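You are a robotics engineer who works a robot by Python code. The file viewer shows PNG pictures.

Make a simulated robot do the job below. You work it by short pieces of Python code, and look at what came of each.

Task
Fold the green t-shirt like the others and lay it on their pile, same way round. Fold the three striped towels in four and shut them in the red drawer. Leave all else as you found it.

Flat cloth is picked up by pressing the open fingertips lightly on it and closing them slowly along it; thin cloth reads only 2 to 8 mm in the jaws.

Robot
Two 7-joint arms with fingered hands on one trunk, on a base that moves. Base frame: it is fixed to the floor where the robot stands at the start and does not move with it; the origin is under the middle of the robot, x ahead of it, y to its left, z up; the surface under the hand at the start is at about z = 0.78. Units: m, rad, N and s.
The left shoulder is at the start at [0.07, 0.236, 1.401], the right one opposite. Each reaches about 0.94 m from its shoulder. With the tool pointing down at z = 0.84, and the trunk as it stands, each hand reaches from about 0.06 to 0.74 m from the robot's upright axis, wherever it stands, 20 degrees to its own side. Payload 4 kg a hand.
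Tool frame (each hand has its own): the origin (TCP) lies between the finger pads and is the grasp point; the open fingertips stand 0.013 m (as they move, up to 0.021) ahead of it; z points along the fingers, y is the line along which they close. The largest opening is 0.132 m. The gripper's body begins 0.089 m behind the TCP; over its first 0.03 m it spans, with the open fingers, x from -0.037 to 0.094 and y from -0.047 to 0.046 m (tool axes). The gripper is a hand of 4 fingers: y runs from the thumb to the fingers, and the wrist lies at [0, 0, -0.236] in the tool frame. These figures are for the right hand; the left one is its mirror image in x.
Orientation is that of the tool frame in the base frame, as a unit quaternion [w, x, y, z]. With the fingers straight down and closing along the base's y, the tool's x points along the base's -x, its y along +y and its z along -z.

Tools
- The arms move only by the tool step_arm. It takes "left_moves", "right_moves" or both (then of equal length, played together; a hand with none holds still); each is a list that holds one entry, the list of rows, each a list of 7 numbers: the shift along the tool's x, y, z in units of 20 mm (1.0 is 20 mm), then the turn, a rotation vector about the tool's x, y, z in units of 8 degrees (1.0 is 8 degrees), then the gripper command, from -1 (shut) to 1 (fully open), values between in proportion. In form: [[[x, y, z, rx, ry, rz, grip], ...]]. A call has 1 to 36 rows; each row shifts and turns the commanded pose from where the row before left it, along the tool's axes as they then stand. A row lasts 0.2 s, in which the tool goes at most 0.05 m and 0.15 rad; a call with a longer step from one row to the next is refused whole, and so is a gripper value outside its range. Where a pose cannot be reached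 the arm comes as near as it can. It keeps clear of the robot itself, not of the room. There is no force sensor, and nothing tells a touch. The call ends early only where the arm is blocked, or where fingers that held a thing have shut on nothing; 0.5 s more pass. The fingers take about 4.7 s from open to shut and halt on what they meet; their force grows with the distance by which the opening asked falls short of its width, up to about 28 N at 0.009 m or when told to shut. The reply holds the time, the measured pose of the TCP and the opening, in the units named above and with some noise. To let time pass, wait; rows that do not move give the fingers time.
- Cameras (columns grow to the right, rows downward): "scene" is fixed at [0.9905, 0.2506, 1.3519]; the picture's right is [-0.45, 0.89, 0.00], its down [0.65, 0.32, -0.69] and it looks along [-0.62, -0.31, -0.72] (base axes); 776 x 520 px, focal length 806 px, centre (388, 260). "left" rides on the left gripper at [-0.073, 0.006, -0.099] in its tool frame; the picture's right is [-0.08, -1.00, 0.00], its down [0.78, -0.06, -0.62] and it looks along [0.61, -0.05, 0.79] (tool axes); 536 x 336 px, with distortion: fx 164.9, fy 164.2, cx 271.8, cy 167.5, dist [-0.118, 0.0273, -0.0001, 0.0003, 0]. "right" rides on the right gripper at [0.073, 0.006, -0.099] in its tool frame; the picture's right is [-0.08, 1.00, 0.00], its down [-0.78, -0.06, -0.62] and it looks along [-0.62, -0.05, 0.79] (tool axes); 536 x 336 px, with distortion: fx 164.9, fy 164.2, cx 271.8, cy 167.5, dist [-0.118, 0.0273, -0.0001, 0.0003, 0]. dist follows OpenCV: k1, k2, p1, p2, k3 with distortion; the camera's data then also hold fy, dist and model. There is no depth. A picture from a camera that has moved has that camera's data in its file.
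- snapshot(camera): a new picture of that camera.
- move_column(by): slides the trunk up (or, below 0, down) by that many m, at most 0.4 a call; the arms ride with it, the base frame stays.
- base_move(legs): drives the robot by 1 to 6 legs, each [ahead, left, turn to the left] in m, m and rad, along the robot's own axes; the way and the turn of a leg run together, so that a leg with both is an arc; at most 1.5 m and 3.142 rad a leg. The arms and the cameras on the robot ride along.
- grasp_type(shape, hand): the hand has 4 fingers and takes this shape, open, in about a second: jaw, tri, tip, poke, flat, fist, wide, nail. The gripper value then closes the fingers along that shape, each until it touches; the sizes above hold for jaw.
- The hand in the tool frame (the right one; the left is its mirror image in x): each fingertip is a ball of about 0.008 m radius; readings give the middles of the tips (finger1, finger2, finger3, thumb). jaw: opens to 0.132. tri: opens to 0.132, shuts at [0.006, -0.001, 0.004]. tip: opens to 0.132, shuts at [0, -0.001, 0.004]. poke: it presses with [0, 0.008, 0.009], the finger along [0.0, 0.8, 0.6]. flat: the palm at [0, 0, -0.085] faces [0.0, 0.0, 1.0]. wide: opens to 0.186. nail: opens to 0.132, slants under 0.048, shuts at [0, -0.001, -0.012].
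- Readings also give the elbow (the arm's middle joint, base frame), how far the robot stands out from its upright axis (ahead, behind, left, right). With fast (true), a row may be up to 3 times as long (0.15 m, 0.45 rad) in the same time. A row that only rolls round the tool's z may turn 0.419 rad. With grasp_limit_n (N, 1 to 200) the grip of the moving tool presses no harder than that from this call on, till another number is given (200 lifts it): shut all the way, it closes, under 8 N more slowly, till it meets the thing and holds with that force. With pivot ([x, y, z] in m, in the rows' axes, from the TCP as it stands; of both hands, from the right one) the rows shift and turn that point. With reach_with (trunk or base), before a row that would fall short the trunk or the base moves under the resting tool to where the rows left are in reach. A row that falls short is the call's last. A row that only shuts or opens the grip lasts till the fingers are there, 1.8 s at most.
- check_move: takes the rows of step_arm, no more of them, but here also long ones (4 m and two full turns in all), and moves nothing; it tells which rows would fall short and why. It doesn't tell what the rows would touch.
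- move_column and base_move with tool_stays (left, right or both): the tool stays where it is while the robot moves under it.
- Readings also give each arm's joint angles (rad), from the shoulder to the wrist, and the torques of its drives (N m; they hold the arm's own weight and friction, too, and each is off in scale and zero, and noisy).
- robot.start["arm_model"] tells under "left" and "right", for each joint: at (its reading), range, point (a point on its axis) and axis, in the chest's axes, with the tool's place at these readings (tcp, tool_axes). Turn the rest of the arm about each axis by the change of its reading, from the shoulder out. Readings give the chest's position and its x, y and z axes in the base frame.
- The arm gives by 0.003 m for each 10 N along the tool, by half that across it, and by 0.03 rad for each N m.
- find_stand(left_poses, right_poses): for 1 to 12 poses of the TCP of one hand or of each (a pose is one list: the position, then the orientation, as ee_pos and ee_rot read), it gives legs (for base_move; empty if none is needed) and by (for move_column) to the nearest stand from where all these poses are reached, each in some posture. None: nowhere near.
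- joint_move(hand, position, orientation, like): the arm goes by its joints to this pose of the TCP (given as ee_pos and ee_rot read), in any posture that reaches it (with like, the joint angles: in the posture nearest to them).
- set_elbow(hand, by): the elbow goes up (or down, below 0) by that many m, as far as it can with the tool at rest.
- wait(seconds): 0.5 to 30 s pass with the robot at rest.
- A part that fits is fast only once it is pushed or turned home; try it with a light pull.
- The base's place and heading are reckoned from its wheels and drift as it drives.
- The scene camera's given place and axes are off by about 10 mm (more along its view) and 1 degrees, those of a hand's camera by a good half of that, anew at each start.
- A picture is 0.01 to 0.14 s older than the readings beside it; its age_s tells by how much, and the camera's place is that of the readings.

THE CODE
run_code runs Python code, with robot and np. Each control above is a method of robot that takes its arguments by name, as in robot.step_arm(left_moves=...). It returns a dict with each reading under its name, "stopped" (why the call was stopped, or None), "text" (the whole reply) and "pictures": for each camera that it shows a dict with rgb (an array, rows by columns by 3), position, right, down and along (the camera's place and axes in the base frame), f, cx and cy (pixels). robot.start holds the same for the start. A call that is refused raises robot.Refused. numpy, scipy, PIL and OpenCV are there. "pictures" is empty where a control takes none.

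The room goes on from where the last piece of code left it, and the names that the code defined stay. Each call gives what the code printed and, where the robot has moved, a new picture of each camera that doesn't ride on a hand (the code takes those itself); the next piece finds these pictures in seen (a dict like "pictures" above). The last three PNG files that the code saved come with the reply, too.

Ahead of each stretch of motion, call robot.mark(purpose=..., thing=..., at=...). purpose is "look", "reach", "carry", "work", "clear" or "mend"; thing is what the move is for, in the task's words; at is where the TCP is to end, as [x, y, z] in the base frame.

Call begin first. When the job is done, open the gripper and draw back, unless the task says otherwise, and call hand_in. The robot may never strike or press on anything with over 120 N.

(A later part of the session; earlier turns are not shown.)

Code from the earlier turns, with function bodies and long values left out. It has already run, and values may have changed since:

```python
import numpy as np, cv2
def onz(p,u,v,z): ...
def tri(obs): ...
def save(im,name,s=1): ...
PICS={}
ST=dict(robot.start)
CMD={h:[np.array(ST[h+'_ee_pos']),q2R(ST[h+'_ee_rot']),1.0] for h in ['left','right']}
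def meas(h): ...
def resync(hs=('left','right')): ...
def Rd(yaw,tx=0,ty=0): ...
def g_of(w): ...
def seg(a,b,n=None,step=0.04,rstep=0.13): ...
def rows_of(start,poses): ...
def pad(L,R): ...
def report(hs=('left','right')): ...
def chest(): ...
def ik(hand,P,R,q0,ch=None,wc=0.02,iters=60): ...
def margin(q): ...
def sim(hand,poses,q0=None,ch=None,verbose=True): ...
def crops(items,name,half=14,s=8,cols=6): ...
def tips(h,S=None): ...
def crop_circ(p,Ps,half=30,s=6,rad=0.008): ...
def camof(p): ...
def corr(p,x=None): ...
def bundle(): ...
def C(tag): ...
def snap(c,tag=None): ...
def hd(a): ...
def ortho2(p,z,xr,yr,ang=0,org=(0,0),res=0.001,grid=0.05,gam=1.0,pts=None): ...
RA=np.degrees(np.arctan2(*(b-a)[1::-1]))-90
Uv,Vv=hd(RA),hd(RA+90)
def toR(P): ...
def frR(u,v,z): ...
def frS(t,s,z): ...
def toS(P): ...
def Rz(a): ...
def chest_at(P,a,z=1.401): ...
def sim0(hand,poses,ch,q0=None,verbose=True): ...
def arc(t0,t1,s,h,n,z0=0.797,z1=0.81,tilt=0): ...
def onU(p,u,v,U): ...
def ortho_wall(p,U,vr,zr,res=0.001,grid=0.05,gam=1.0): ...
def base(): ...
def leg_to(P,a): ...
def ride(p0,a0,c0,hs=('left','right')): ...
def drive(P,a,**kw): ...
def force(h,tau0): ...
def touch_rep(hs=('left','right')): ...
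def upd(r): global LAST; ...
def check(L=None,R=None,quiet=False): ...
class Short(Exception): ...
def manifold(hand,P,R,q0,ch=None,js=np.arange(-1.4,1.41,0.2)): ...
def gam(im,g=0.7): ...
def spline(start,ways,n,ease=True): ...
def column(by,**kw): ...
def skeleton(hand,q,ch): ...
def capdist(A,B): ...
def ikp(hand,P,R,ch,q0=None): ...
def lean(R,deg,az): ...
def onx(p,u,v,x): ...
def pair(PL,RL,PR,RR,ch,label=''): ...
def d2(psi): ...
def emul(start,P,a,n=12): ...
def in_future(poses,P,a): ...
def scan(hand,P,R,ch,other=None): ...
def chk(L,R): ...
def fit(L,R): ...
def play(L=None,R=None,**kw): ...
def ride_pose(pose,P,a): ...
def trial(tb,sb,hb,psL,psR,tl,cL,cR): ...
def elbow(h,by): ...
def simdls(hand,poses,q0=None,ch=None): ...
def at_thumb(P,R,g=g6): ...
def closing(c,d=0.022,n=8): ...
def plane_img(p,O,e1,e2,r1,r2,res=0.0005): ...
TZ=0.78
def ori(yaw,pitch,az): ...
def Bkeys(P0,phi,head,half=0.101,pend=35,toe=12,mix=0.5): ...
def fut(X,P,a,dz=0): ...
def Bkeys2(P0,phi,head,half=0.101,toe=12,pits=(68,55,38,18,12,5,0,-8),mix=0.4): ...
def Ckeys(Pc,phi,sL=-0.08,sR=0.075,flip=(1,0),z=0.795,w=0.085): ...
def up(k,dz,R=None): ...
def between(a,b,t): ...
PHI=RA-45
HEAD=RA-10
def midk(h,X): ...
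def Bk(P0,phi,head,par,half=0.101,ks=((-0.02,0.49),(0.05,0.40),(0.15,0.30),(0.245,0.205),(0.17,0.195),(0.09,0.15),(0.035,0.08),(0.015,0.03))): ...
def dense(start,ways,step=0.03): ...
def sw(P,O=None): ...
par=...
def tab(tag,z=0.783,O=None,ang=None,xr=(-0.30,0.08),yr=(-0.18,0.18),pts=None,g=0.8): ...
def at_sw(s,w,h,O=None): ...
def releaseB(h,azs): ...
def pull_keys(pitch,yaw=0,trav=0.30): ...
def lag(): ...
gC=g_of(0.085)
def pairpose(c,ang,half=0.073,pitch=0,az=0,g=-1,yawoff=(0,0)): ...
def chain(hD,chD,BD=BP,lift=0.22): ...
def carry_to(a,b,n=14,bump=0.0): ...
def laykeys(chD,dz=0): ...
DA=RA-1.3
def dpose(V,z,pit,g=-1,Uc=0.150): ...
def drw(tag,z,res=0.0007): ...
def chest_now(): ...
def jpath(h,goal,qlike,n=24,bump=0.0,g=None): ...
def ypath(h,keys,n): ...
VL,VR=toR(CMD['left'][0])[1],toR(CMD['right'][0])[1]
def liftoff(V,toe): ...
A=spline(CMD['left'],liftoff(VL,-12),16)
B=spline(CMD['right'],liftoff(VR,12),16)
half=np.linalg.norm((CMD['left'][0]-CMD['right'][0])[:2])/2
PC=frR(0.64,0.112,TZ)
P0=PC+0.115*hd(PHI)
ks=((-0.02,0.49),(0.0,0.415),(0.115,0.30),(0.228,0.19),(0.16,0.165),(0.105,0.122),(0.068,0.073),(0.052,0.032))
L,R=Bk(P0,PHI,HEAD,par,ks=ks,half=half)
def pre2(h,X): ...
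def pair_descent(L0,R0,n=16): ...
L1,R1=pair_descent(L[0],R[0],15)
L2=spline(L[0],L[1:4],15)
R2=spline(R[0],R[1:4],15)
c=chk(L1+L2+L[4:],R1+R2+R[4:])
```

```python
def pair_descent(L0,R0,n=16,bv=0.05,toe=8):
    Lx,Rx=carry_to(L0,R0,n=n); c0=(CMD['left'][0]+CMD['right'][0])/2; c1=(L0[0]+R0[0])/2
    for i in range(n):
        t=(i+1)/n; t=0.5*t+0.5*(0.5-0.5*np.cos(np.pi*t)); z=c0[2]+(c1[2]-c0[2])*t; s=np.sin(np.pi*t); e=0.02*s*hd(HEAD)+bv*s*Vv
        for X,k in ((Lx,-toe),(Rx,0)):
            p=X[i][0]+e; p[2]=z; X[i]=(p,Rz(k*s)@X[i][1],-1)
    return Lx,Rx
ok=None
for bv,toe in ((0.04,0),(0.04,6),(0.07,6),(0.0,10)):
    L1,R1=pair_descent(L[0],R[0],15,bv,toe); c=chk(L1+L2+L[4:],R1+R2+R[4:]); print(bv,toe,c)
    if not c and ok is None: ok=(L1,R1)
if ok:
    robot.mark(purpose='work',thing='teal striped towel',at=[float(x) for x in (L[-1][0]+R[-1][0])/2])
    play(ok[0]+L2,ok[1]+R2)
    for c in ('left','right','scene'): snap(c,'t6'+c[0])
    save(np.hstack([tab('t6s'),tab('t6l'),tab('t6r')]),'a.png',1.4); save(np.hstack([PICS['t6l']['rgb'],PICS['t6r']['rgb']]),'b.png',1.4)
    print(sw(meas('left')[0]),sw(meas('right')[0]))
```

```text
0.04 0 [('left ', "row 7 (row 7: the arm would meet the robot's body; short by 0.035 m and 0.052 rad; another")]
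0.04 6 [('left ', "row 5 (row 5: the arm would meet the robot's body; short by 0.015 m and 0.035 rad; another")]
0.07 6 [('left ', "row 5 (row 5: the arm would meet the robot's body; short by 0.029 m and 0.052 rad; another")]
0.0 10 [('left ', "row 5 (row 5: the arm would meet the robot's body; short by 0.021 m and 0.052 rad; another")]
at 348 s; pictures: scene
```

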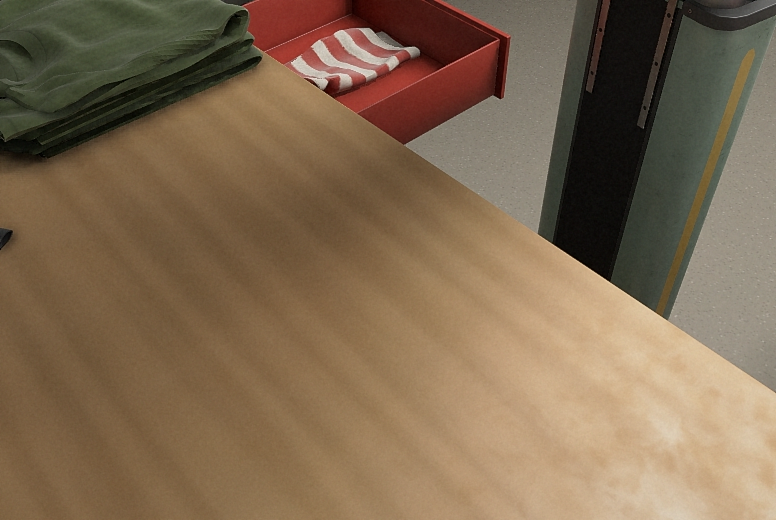

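```python
def pair_descent(L0,R0,n=16,bv=0.05,toe=8,bf=0.02,pit=0):
    Lx,Rx=carry_to(L0,R0,n=n); c0=(CMD['left'][0]+CMD['right'][0])/2; c1=(L0[0]+R0[0])/2
    for i in range(n):
        t=(i+1)/n; t=0.5*t+0.5*(0.5-0.5*np.cos(np.pi*t)); z=c0[2]+(c1[2]-c0[2])*t; s=np.sin(np.pi*t); e=bf*s*hd(HEAD)+bv*s*Vv
        for X,k in ((Lx,-toe),(Rx,0)):
            p=X[i][0]+e; p[2]=z; X[i]=(p,lean(Rz(k*s)@X[i][1],pit*s,HEAD-10),-1)
    return Lx,Rx
res=[]
for bv,toe,bf,pit in ((0.0,0,0.02,10),(0.03,0,0.02,10),(0.03,0,0.02,18),(0.03,-6,0.02,8),(0.06,-6,0.02,0),(0.03,0,0.045,0),(0.03,5,0.03,15),(0.08,0,0.02,10)):
    L1,R1=pair_descent(L[0],R[0],15,bv,toe,bf,pit); c=chk(L1+L2+L[4:],R1+R2+R[4:]); print(bv,toe,bf,pit,c, 'maxU',max(toR(x[0])[0] for x in L1))
    if not c: res.append((L1,R1)); print(np.round(simdls('left',L1+L2)[[7,14,22,29]],2))
```

```text
0.0 0 0.02 10 [('right', 'row 13, 14, 15, 16, 17, 18, 19, 20, 21, 22, 23, 24, 25, 26, 27, 28, 29, 30, 31, 32, 33, 34')] maxU 0.805
0.03 0 0.02 10 [('right', 'row 13, 14, 15, 16, 17, 18, 19, 20, 21, 22, 23, 24, 25, 26, 27, 28, 29, 30, 31, 32, 33, 34')] maxU 0.805
0.03 0 0.02 18 [('right', 'row 14, 15, 16, 17, 18, 19, 20, 21, 22, 23, 24, 25, 26, 27, 28, 29, 30, 31, 32, 33, 34 (ro')] maxU 0.805
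0.03 -6 0.02 8 [('right', "row 34 (row 34: the arm would meet the robot's body; short by 0.04 m and 0.052 rad; anothe")] maxU 0.805
0.06 -6 0.02 0 [('left ', "row 8 (row 8: the arm would meet the robot's body; short by 0.015 m and 0.035 rad; another")] maxU 0.805
0.03 0 0.045 0 [('left ', "row 7 (row 7: the arm would meet the robot's body; short by 0.025 m and 0.035 rad; another")] maxU 0.824
0.03 5 0.03 15 [('right', 'row 14, 15, 16, 17, 18, 19, 20, 21, 22, 23, 24, 25, 26, 27, 28, 29, 30, 31, 32, 33, 34 (ro')] maxU 0.811
0.08 0 0.02 10 [] maxU 0.805
[[ 0.41 -0.19  0.13  2.26 -0.64 -0.95  0.23]
 [ 0.34 -0.14  0.07  2.01 -0.94 -1.04  0.4 ]
 [ 0.22  0.12  0.07  2.01 -1.47 -1.07  0.98]
 [ 0.08  0.53 -0.17  1.98 -1.47 -0.91  1.2 ]]
at 348 s; pictures: scene
```

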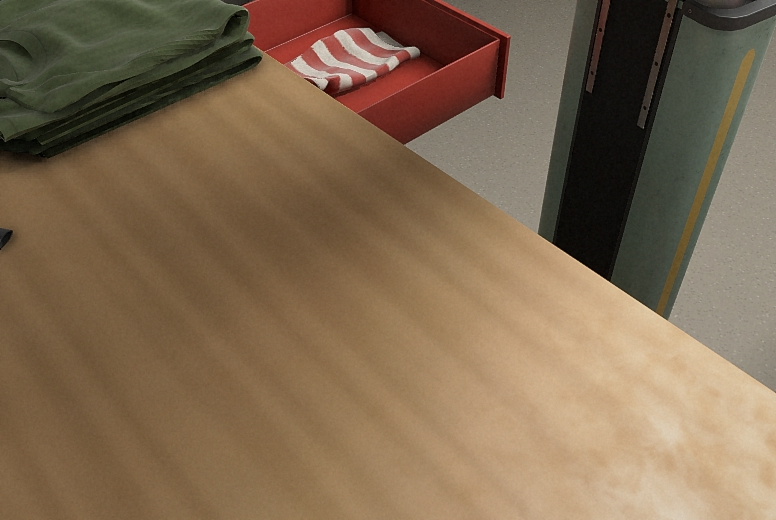

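```python
ok=None
for bv in (0.03,0.05,0.08):
    La,_=pair_descent(L[0],R[0],15,bv,0,0.02,10); _,Ra=pair_descent(L[0],R[0],15,bv,0,0.02,0)
    c=chk(La+L2+L[4:],Ra+R2+R[4:]); print(bv,c)
    if not c: ok=(La,Ra); break
if ok is None: ok=res[-1]
robot.mark(purpose='work',thing='teal striped towel',at=[float(x) for x in (L[-1][0]+R[-1][0])/2])
play(ok[0]+L2,ok[1]+R2)
for c in ('left','right','scene'): snap(c,'t6'+c[0])
save(np.hstack([tab('t6s'),tab('t6l'),tab('t6r')]),'a.png',1.4); save(np.hstack([PICS['t6l']['rgb'],PICS['t6r']['rgb']]),'b.png',1.4)
print(sw(meas('left')[0]),sw(meas('right')[0]))
```

```text
0.03 []
left [0.68   0.0215 0.9695] err mm [ 0.4  2.4 -0.5] rot err deg [-0.3  0.3  0.4] w 0.0 q [ 0.18  0.76 -0.44  2.02 -1.25 -0.79  1.31]
right [ 0.5048 -0.0572  0.9716] err mm [1.  2.4 1.6] rot err deg [-0.  -0.2 -0.6] w 0.0 q [ 0.1   0.17 -0.89  2.03 -0.98 -1.66  2.1 ]
[0.23  0.098 0.19 ] [ 0.23  -0.094  0.192]
at 354 s; pictures: scene, a.png, b.png
```

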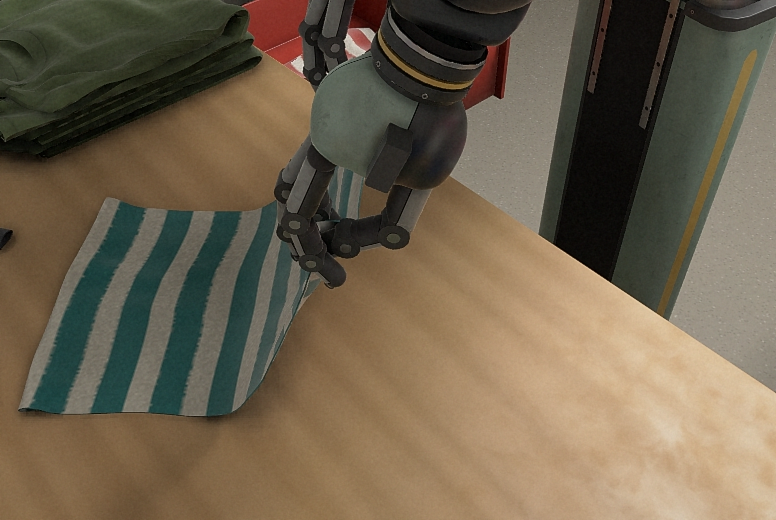

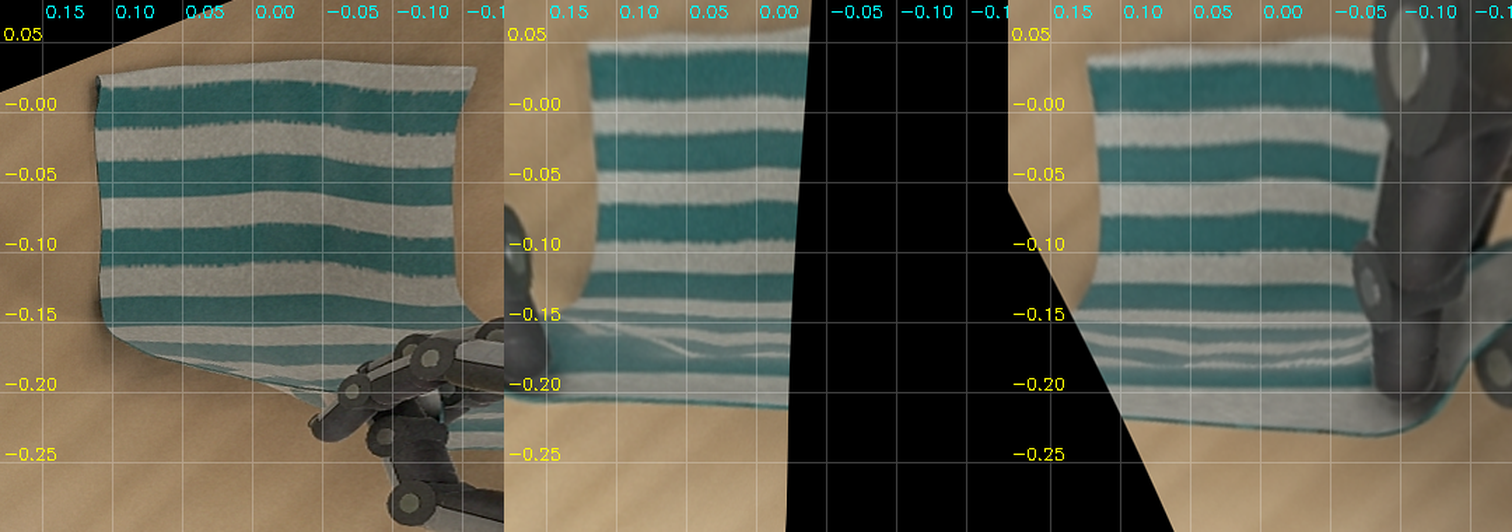

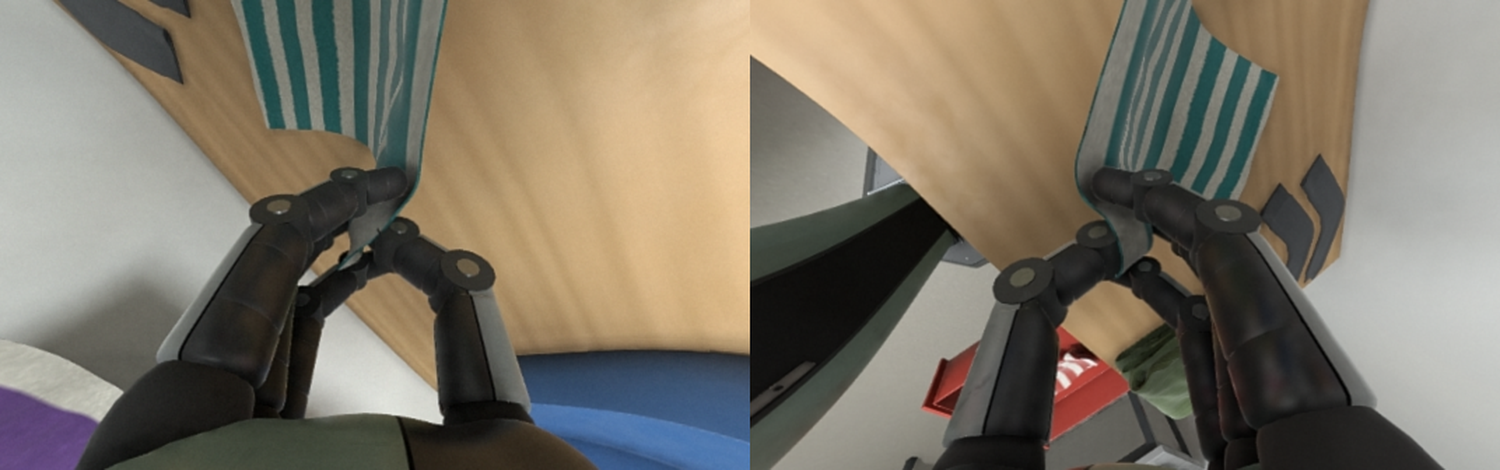

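```python
save(cv2.resize(gam(PICS['t6s']['rgb'][330:440,0:160],0.6),None,fx=7,fy=7,interpolation=cv2.INTER_CUBIC),'a.png')
```

```text
at 354 s; pictures: a.png
```

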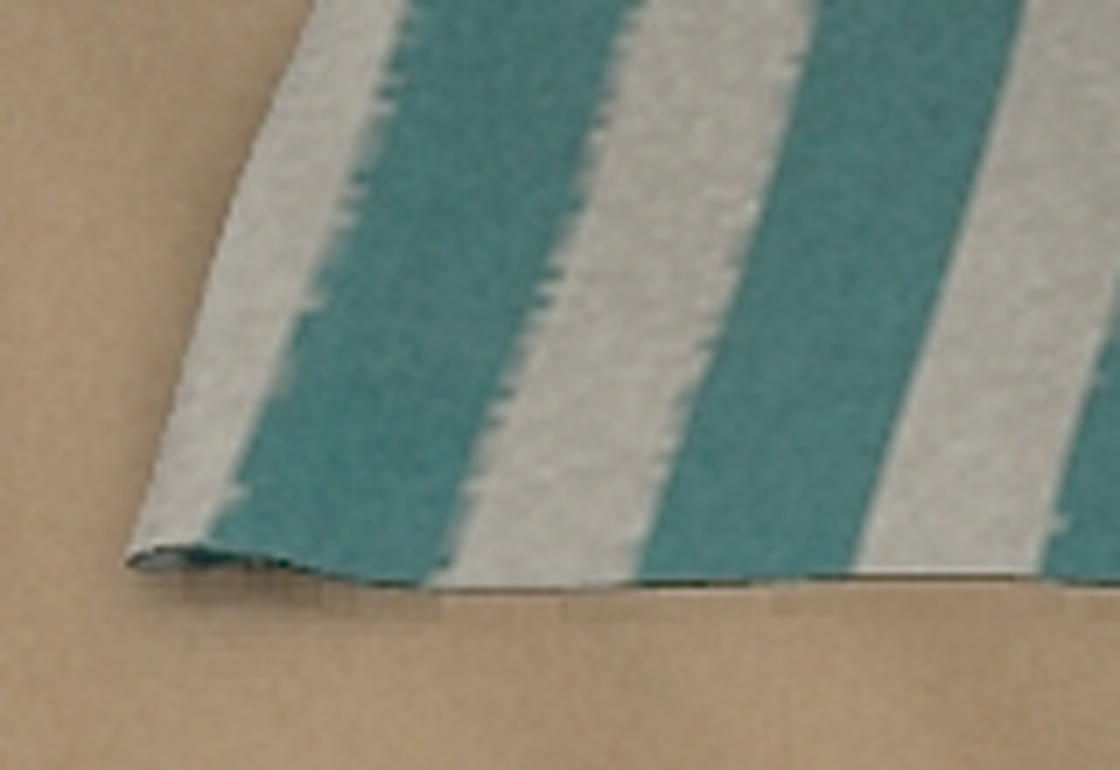

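```python
ks=((-0.025,0.44),(0.03,0.395),(0.125,0.30),(0.228,0.19),(0.16,0.165),(0.105,0.122),(0.068,0.073),(0.052,0.032))
par={'left':((63,57,42,24,16,10,8,8),(-28,-28,-30,-32,-30,-25,-22,-20),(0,0,0,-3,-5,-5,-5,-5)),
     'right':((63,57,42,24,18,9,3,0),(-2,0,8,15,15,12,10,5),(26,26,25,24,21,18,16,15))}
L,R=Bk(P0,PHI,HEAD,par,ks=ks,half=half)
Lu=spline(CMD['left'],[L[2],L[1],L[0]],14);Ru=spline(CMD['right'],[R[2],R[1],R[0]],14)
L2=spline(L[0],L[1:4],12,ease=False);R2=spline(R[0],R[1:4],12,ease=False)
c=chk(Lu+L2+L[4:],Ru+R2+R[4:]); print(c)
if not c:
    robot.mark(purpose='mend',thing='teal striped towel',at=[float(x) for x in (L[0][0]+R[0][0])/2])
    play(Lu,Ru)
    for c in ('left','right','scene'): snap(c,'t7'+c[0])
    save(np.hstack([PICS['t7l']['rgb'],PICS['t7r']['rgb']]),'b.png',1.4)
```

```text
[]
left [ 0.784  -0.2101  1.2201] err mm [1.  1.7 0.1] rot err deg [0.  0.1 0.3] w 0.0 q [ 0.52  0.44 -0.45  1.96 -0.77 -0.88  0.96]
right [ 0.6069 -0.2905  1.2202] err mm [-0.4  0.   0.2] rot err deg [ 0.2  0.  -0.3] w 0.0 q [ 0.48  0.4  -0.63  2.31 -1.17 -1.69  2.04]
at 358 s; pictures: scene, b.png
```

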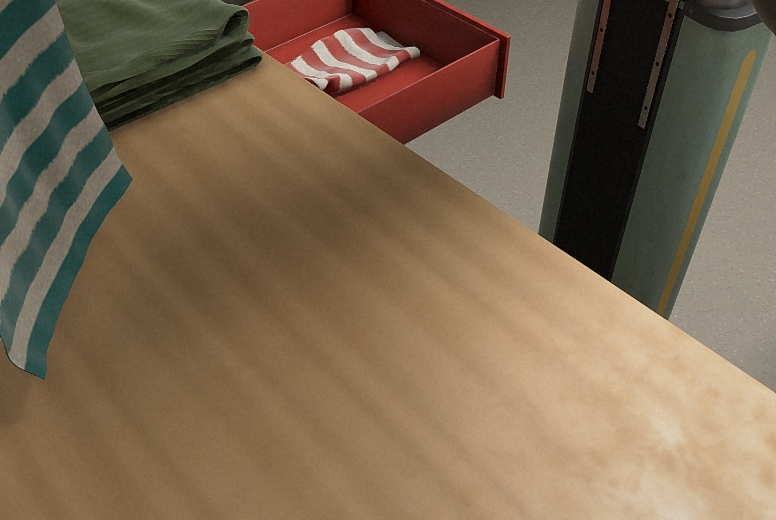

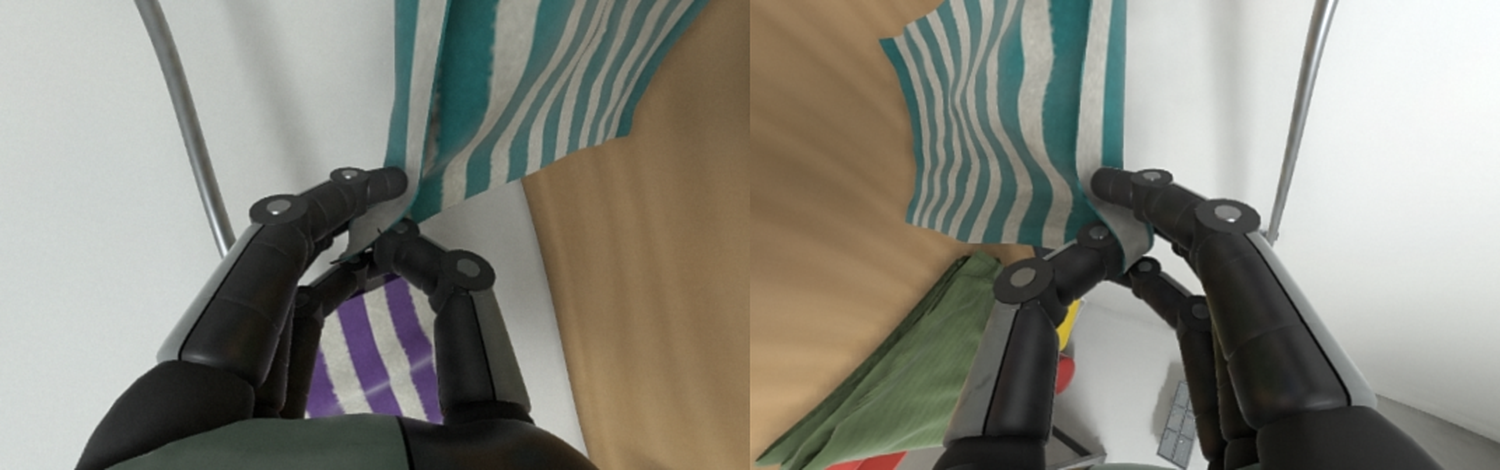

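```python
for c in ('left','right','scene'): snap(c,'t8'+c[0])
crops([('t8s',45,379),('t8s',132,179),('t8l',449,97),('t8r',92,28),('t8r',111,158)],'a.png',half=20,s=6,cols=5)
X_,e=tri([(C('t8s'),45,379),(C('t8l'),449,97),(C('t8r'),92,28)]); print(sw(X_),e)
X_,e=tri([(C('t8s'),132,179),(C('t8r'),111,158)]); print(sw(X_),e)
save(gam(PICS['t8s']['rgb'][100:440,0:260],0.7),'b.png',2.5)
```

```text
[-0.022  0.106  0.039] [array([-35.1,   0.9]), array([18.3,  0.9]), array([-1.2,  1.5])]
[-0.014 -0.143  0.043] [array([-23. ,  -0.2]), array([-13. ,   3.3])]
at 361 s; pictures: a.png, b.png
```

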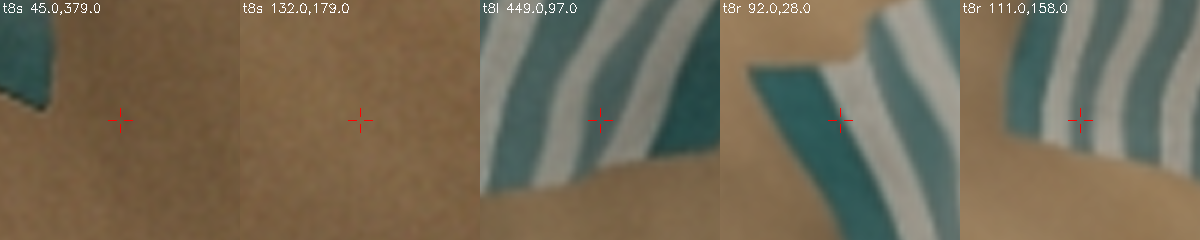

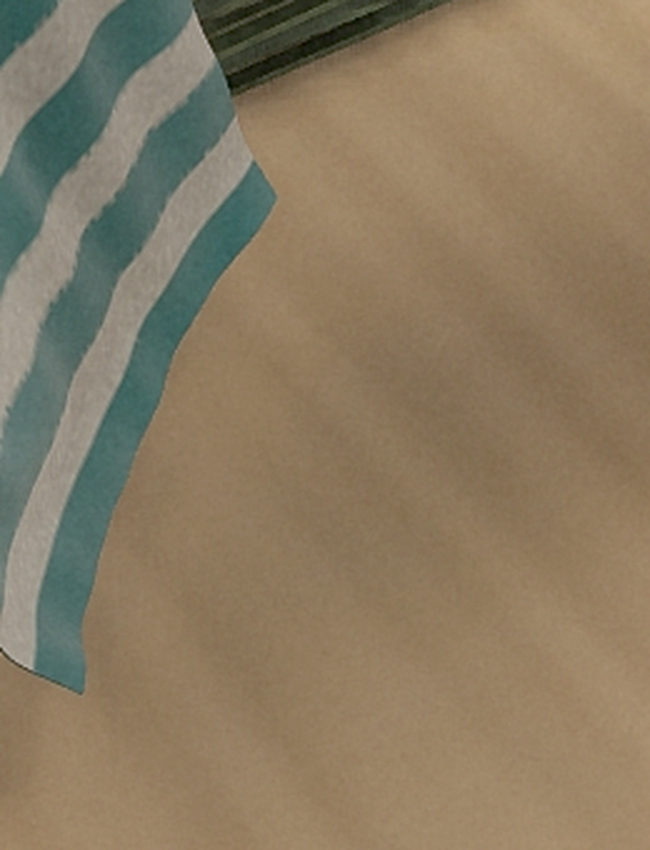

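```python
ks=((-0.018,0.408),(0.03,0.394),(0.075,0.378),(0.115,0.345),(0.18,0.27),(0.25,0.19))
par2={'left':((61,57,53,48,36,24),(-28,-28,-28,-29,-31,-32),(0,0,0,0,-1,-3)),
     'right':((61,57,53,48,36,22),(-2,0,2,5,11,15),(26,26,26,25,25,24))}
La,Ra=Bk(P0,PHI,HEAD,par2,ks=ks,half=half)
A=spline(CMD['left'],La[:4],10);B=spline(CMD['right'],Ra[:4],10)
c=chk(A+La[4:]+L[4:],B+Ra[4:]+R[4:]); print(c)
if not c:
    play(A,B); snap('scene','t9s')
    save(gam(PICS['t9s']['rgb'][100:460,0:300],0.7),'b.png',2.5)
```

```text
[]
left [ 0.7269 -0.0812  1.1245] err mm [ 1.1  2.8 -0.5] rot err deg [-0.5  0.   0. ] w 0.0 q [ 0.28  0.67 -0.33  2.18 -1.09 -0.81  1.28]
right [ 0.5497 -0.1605  1.1258] err mm [-0.3  2.2  0.8] rot err deg [-0.4  0.3 -0.7] w 0.0 q [ 0.24  0.26 -0.79  2.33 -1.05 -1.82  2.03]
at 364 s; pictures: scene, b.png
```

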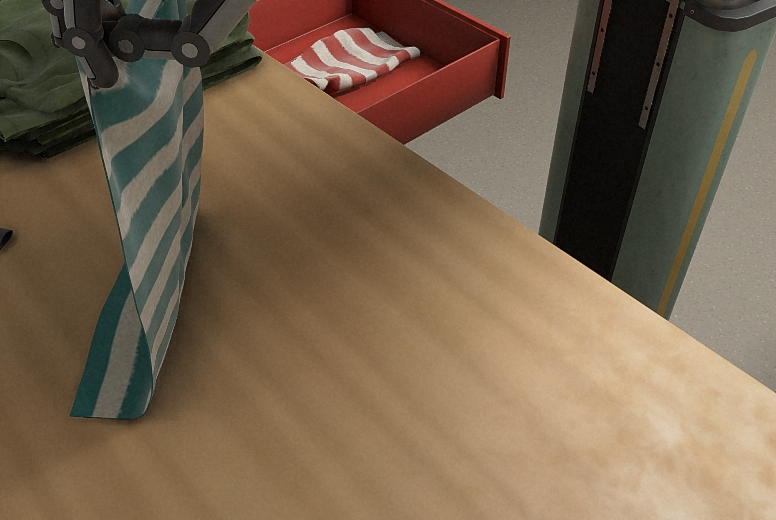

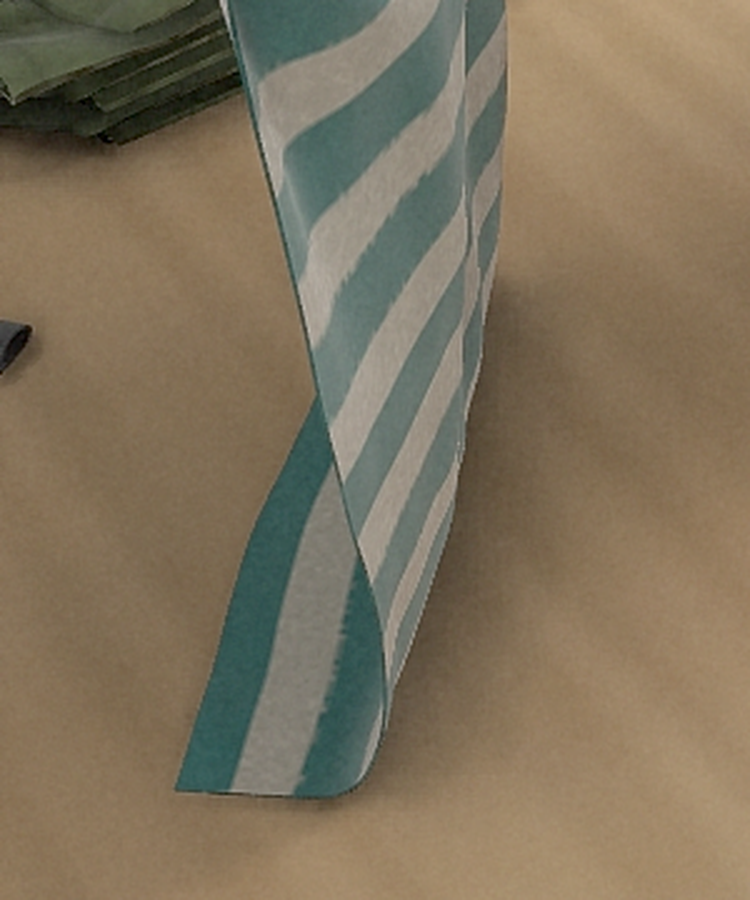

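```python
robot.mark(purpose='work',thing='teal striped towel',at=[float(x) for x in (L[-1][0]+R[-1][0])/2])
ks=((0.175,0.27),(0.24,0.185))
La,Ra=Bk(P0,PHI,HEAD,{h:tuple(x[4:] for x in par2[h]) for h in par2},ks=ks,half=half)
play(spline(CMD['left'],La,8),spline(CMD['right'],Ra,8))
for c in ('left','right','scene'): snap(c,'ta'+c[0])
save(np.hstack([tab('tas'),tab('tal'),tab('tar')]),'a.png',1.4); save(np.hstack([PICS['tal']['rgb'],PICS['tar']['rgb']]),'b.png',1.4)
print(sw(meas('left')[0]),sw(meas('right')[0]))
```

```text
left [0.6753 0.0329 0.9648] err mm [ 0.6  2.9 -0.2] rot err deg [-0.5  0.1  0.4] w 0.0 q [ 0.13  0.78 -0.42  2.04 -1.21 -0.78  1.27]
right [ 0.4994 -0.0462  0.9667] err mm [0.5 2.5 1.7] rot err deg [ 0.2  0.  -0.7] w 0.0 q [ 0.06  0.13 -0.87  2.01 -0.97 -1.68  2.05]
[0.242 0.098 0.185] [ 0.242 -0.095  0.187]
at 367 s; pictures: scene, a.png, b.png
```

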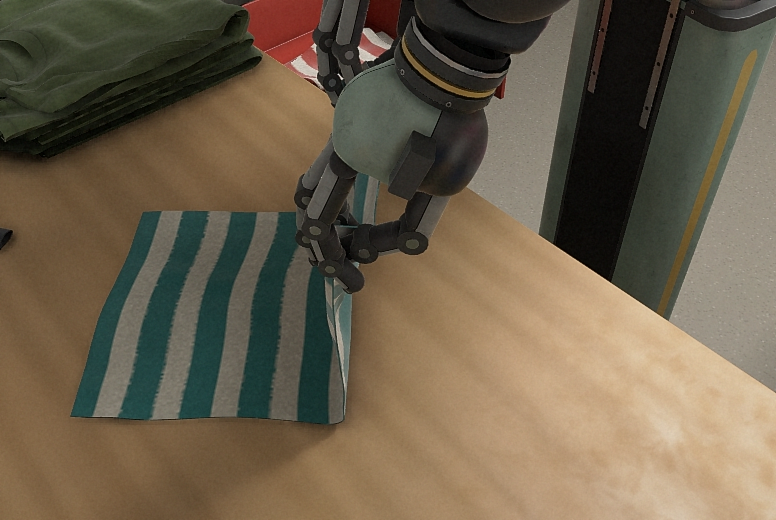

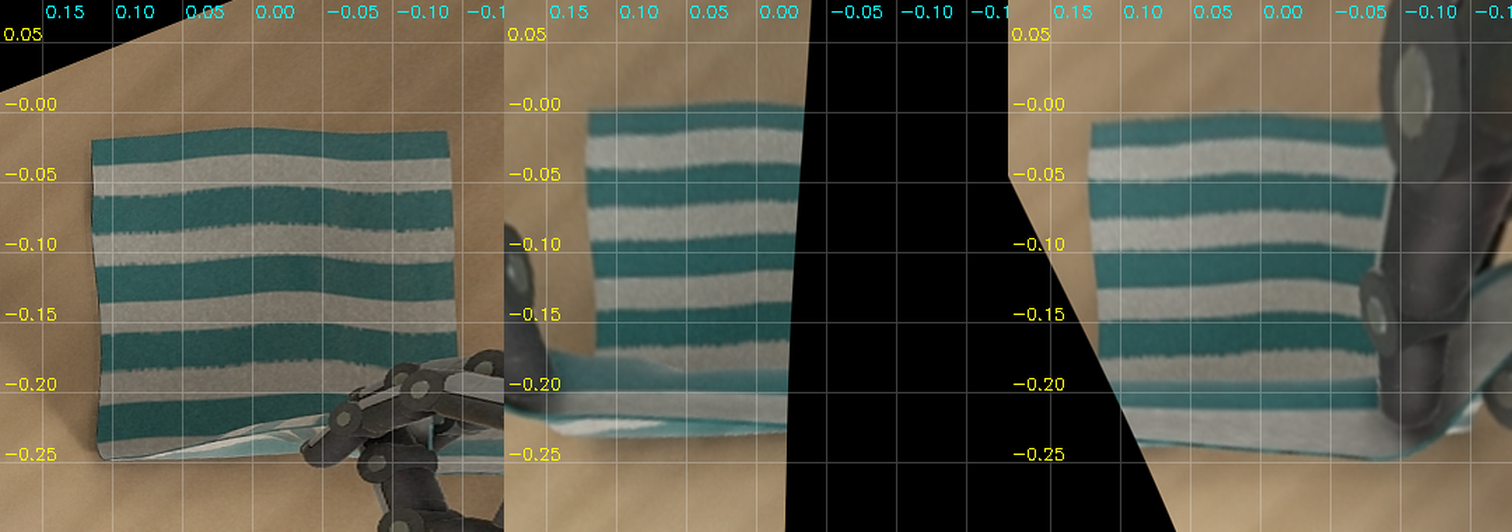

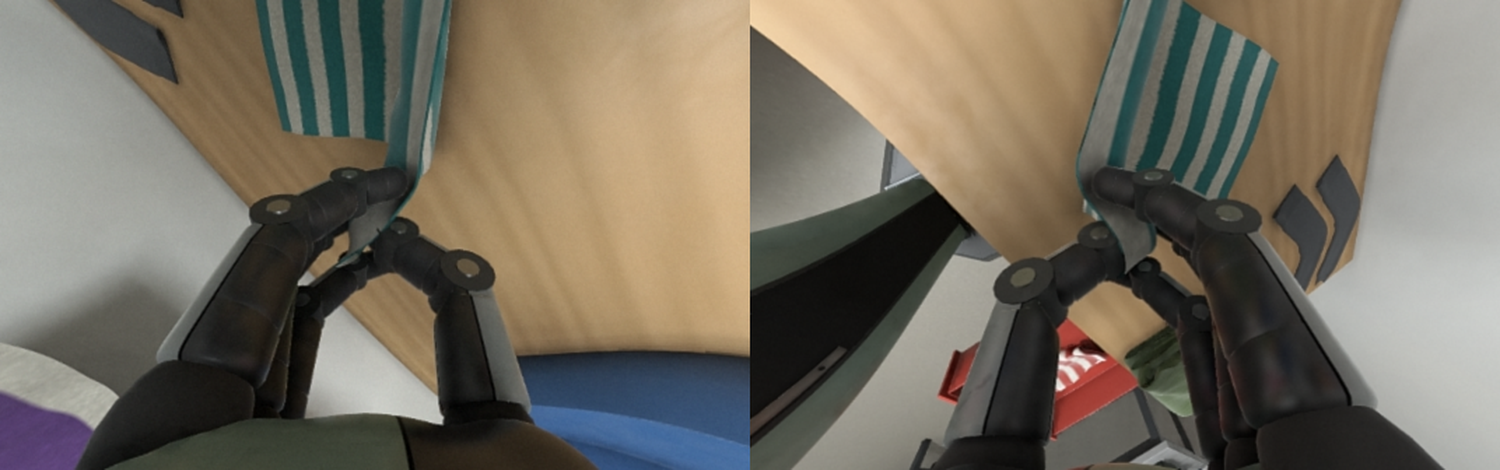

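```python
def Bend(se,wc,over=0.068):
    Lw=[(at_sw(se+s,wc+half,h),k[1],-1) for (s,h),k in zip(((0.168,0.165),(0.115,0.122),(over+0.016,0.073),(over,0.032)),L[4:])]
    Rw=[(at_sw(se+s,wc-half,h),k[1],-1) for (s,h),k in zip(((0.168,0.165),(0.115,0.122),(over+0.016,0.073),(over,0.032)),R[4:])]
    return spline(CMD['left'],Lw,13),spline(CMD['right'],Rw,13)
A,B=Bend(0.001,-0.004)
play(A,B)
for c in ('left','right','scene'): snap(c,'tb'+c[0])
save(np.hstack([tab('tbs',0.786),tab('tbl',0.786),tab('tbr',0.786)]),'a.png',1.4); save(gam(PICS['tbs']['rgb'][60:460,0:520],0.8),'b.png',2.2)
```

```text
left [ 0.7414 -0.1275  0.8122] err mm [0.5 0.2 0.2] rot err deg [-0.2  0.3  0.2] w 0.0 q [ 0.79  0.22 -1.1   0.83 -0.96 -0.66  1.03]
right [ 0.5659 -0.2045  0.8144] err mm [0.7 1.9 2.4] rot err deg [ 0.4 -0.4 -0.5] w 0.0 q [ 0.28  0.   -0.42  1.21 -0.82 -1.4   1.58]
at 370 s; pictures: scene, a.png, b.png
```

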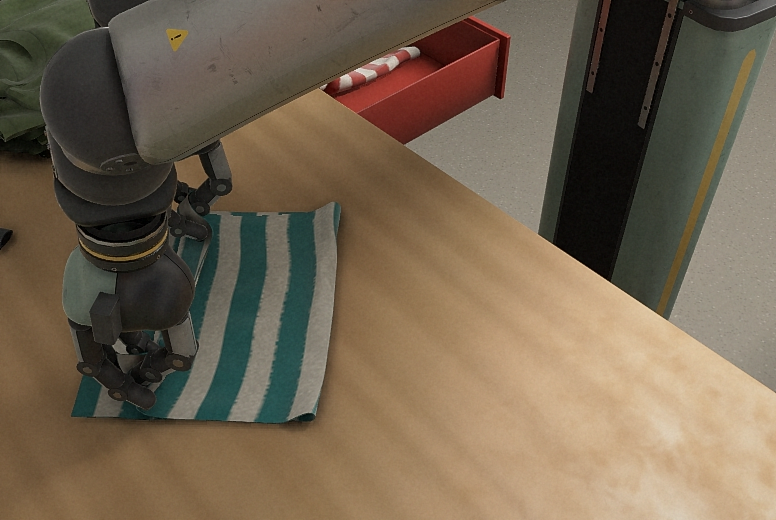

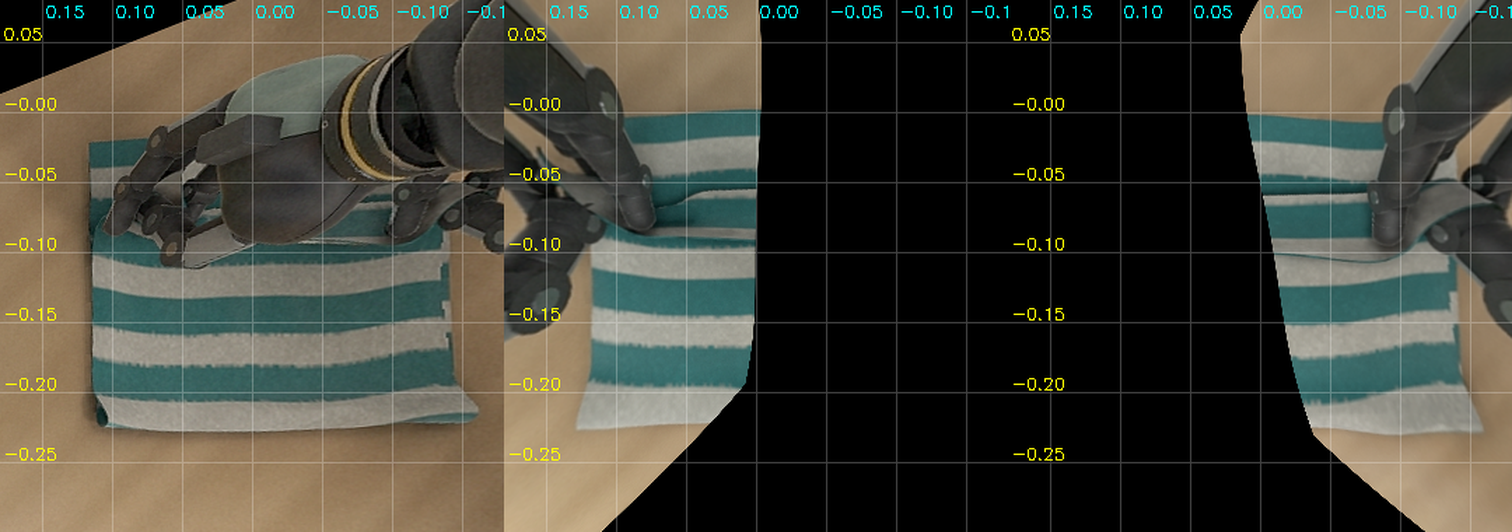

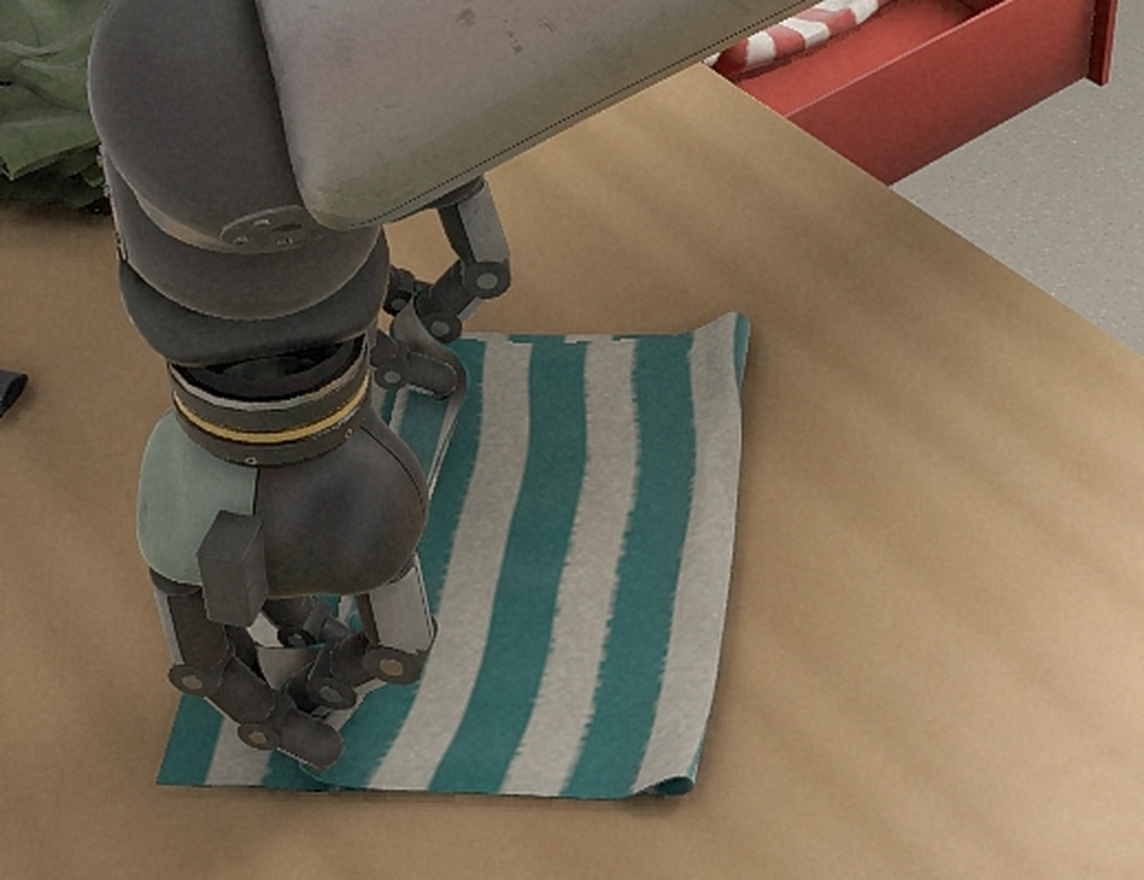

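```python
L4,R4=releaseB('left',-20),releaseB('right',5)
def releaseB(h,azs):
    p,Rm,_=CMD[h]; d=hd(PHI); z=np.array([0,0,1.]); az=HEAD+azs
    return [(p+0.006*d,Rm,-1),(p+0.013*d,Rm,-1),(p+0.017*d,Rm,g_of(0.02)),(p+0.024*d,Rm,g_of(0.035)),(p+0.036*d,lean(Rm,2,az),g_of(0.042)),(p+0.052*d+0.001*z,lean(Rm,4,az),g_of(0.045)),(p+0.068*d+0.005*z,lean(Rm,7,az),g_of(0.045)),(p+0.078*d+0.025*z,lean(Rm,9,az),g_of(0.05)),(p+0.074*d+0.06*z,lean(Rm,10,az),g_of(0.055)),(p+0.06*d+0.09*z,lean(Rm,10,az),g_of(0.06))]
L4,R4=releaseB('left',-20),releaseB('right',5)
c=chk(L4,R4); print(c)
if not c:
    robot.mark(purpose='clear',thing='teal striped towel',at=[float(x) for x in (L4[-1][0]+R4[-1][0])/2])
    play(L4,R4)
    for c in ('left','right','scene'): snap(c,'tc'+c[0])
    save(np.hstack([tab('tcs',0.786),tab('tcl',0.786),tab('tcr',0.786)]),'a.png',1.4)
```

```text
[]
left [ 0.7694 -0.1804  0.9016] err mm [ 4.   2.  -0.4] rot err deg [-0.2 -0.1  0.5] w 0.0475 q [ 0.83  0.29 -1.03  1.09 -0.98 -0.76  1.12]
right [ 0.588  -0.2615  0.9025] err mm [-1.7 -0.4  0.5] rot err deg [ 0.2  0.3 -0.7] w 0.0475 q [ 0.24 -0.01 -0.23  1.48 -0.98 -1.54  1.58]
at 372 s; pictures: scene, a.png
```

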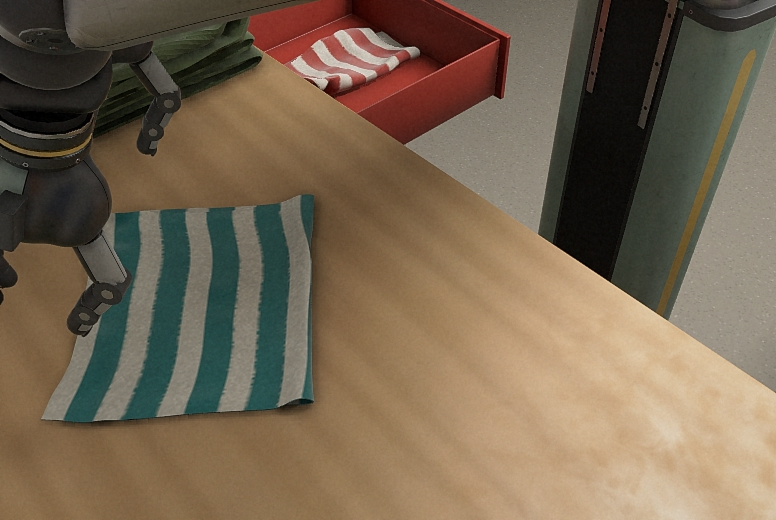

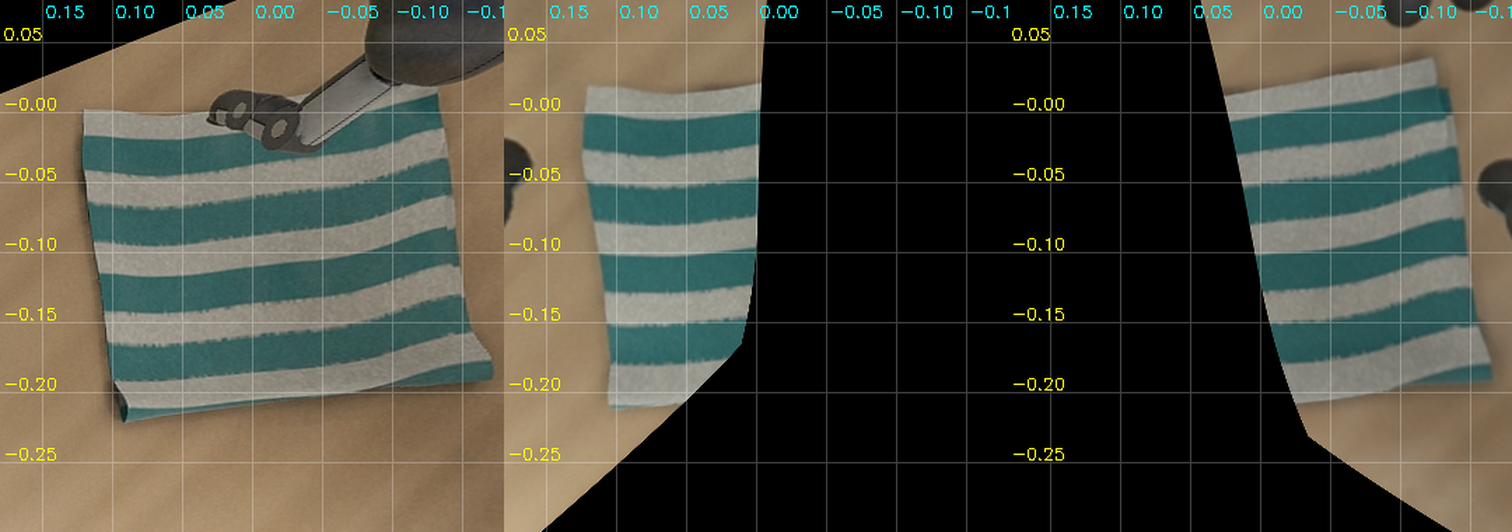

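```python
def Cposes(sR,wR,rot,sp=0.14,ty=2):
    ax=PHI+rot; PR=at_sw(sR,wR,0.0145); PL=PR-sp*hd(ax)
    return (PL,lean(Rd(ax-90,-2),ty,ax),gC),(PR,lean(Rd(ax+90,-2),ty,ax+180),gC)
cl,cr=Cposes(0.028,-0.005,6); print(sw(cl[0]),sw(cr[0]))
resync(); CMD['left'][2]=CMD['right'][2]=g_of(0.06)
def toC(cl,cr,n=14):
    hl,hr=up(cl,0.05),up(cr,0.05)
    ml,mr=between(CMD['left'],hl,0.5),between(CMD['right'],hr,0.5)
    ml=(ml[0]+0.035*hd(PHI+90)-0.02*hd(PHI)+[0,0,0.02],ml[1],ml[2]); mr=(mr[0]-0.01*hd(PHI+90)+[0,0,0.02],mr[1],mr[2])
    return spline(CMD['left'],[ml,hl],n),spline(CMD['right'],[mr,hr],n)
A,B=toC(cl,cr)
def dpose2(V,z,pit,g=-1,Uc=0.150,half=0.07):
    a,b=pairpose(frR(Uc+(V+0.3)*0.023,V,z),DA,half=half,pitch=pit,az=DA-90,g=g)
    return (a[0],lean(a[1],2,DA+180),g),(b[0],lean(b[1],2,DA),g)
def after(BD,hD,keys,dz=0.15):
    Ls=[cl,up(cl,0.13)];Rs=[cr,up(cr,0.13)]
    a,b=dpose2(keys[0][0],1.01,0); a,b=fut([a],BD,hD)[0],fut([b],BD,hD)[0]
    sv={h:list(CMD[h]) for h in CMD}; CMD['left'],CMD['right']=list(Ls[-1]),list(Rs[-1]); x,y=carry_to(a,b,n=5); CMD.update(sv)
    Ls+=x;Rs+=y
    for k in keys:
        a,b=dpose2(*k); Ls+=fut([a],BD,hD,dz);Rs+=fut([b],BD,hD,dz)
    return Ls,Rs
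near=[(-0.125,0.78,0),(-0.16,0.73,-5),(-0.20,0.695,-8),(-0.24,0.70,-8),(-0.25,0.80,0)]
print(chk(A,B))
for hD in (-80,-90):
  for dz in (0.15,0.05,0):
    Ls,Rs=after(base()[0],RA+hD,near,dz); print(hD,dz,chk(A+Ls,B+Rs))
```

```text
[ 0.167 -0.02   0.014] [ 0.028 -0.005  0.014]
[]
-80 0.15 [('right', 'row 20, 21, 22, 23, 26 (row 20: joint 5, 7 at its end (1 is at the shoulder); short by 0.0')]
-80 0.05 [('right', 'row 20, 21, 22 (row 20: joint 5, 7 at its end (1 is at the shoulder); short by 0.046 m and')]
-80 0 [('right', 'row 20, 21, 22 (row 20: joint 5, 7 at its end (1 is at the shoulder); short by 0.046 m and')]
-90 0.15 [('right', 'row 20, 21, 22, 23 (row 20: joint 5, 7 at its end (1 is at the shoulder); short by 0.029 m')]
-90 0.05 [('right', 'row 20, 21, 22 (row 20: joint 5, 7 at its end (1 is at the shoulder); short by 0.029 m and')]
-90 0 [('right', 'row 20, 21, 22 (row 20: joint 5, 7 at its end (1 is at the shoulder); short by 0.029 m and')]
at 372 s; pictures: scene
```

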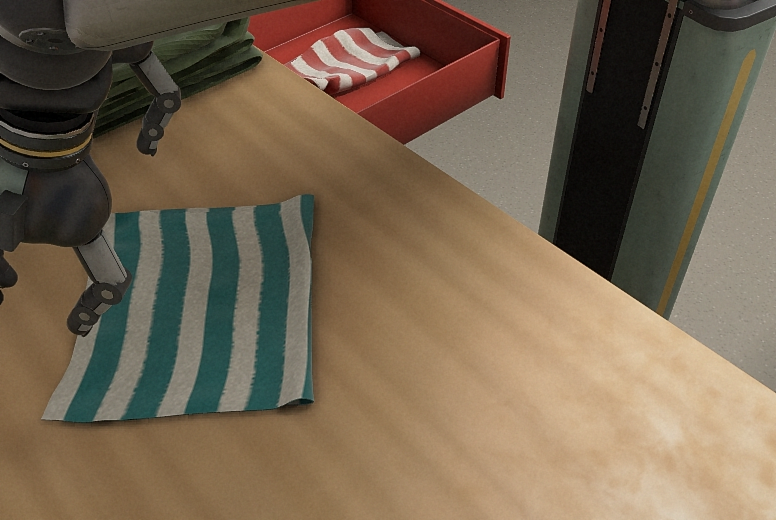

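```python
def after(BD,hD,keys,dz=0.15,Vc=-0.30,zc=1.01):
    Ls=[cl,up(cl,0.13)];Rs=[cr,up(cr,0.13)]
    a,b=dpose2(Vc,zc,0); a,b=fut([a],BD,hD)[0],fut([b],BD,hD)[0]
    sv={h:list(CMD[h]) for h in CMD}; CMD['left'],CMD['right']=list(Ls[-1]),list(Rs[-1]); x,y=carry_to(a,b,n=5); CMD.update(sv)
    Ls+=x;Rs+=y
    for k in keys:
        a,b=dpose2(*k); Ls+=fut([a],BD,hD,dz);Rs+=fut([b],BD,hD,dz)
    return Ls,Rs
near=[(-0.125,0.80,0),(-0.16,0.73,-3),(-0.20,0.695,-5),(-0.24,0.70,-5),(-0.25,0.80,0)]
for hD in (-80,-90):
  for dz in (0.15,0.08,0):
   for Vc in (-0.33,-0.25):
    Ls,Rs=after(frR(0.135,0.155,0),RA+hD,near,dz,Vc); print(hD,dz,Vc,chk(A+Ls,B+Rs))
```

```text
-80 0.15 -0.33 [('right', 'row 22, 23 (row 22: joint 5, 7 at its end (1 is at the shoulder); short by 0.181 m and 0.0')]
-80 0.15 -0.25 [('right', 'row 21, 22, 23 (row 21: joint 5, 7 at its end (1 is at the shoulder); short by 0.022 m and')]
-80 0.08 -0.33 [('right', 'row 22 (row 22: joint 5, 7 at its end (1 is at the shoulder); short by 0.171 m and 0.017 r')]
-80 0.08 -0.25 [('right', 'row 21, 22 (row 21: joint 5, 7 at its end (1 is at the shoulder); short by 0.022 m and 0.1')]
-80 0 -0.33 []
-80 0 -0.25 [('right', 'row 21, 22 (row 21: joint 5, 7 at its end (1 is at the shoulder); short by 0.022 m and 0.1')]
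-90 0.15 -0.33 [('right', 'row 22, 23 (row 22: joint 5, 7 at its end (1 is at the shoulder); short by 0.136 m and 0.0')]
-90 0.15 -0.25 [('right', 'row 21, 22, 23 (row 21: joint 5, 7 at its end (1 is at the shoulder); short by 0.008 m and')]
-90 0.08 -0.33 []
-90 0.08 -0.25 [('right', 'row 21, 22 (row 21: joint 5, 7 at its end (1 is at the shoulder); short by 0.008 m and 0.0')]
-90 0 -0.33 []
-90 0 -0.25 [('right', 'row 21, 22 (row 21: joint 5, 7 at its end (1 is at the shoulder); short by 0.008 m and 0.0')]
at 372 s; pictures: scene
```

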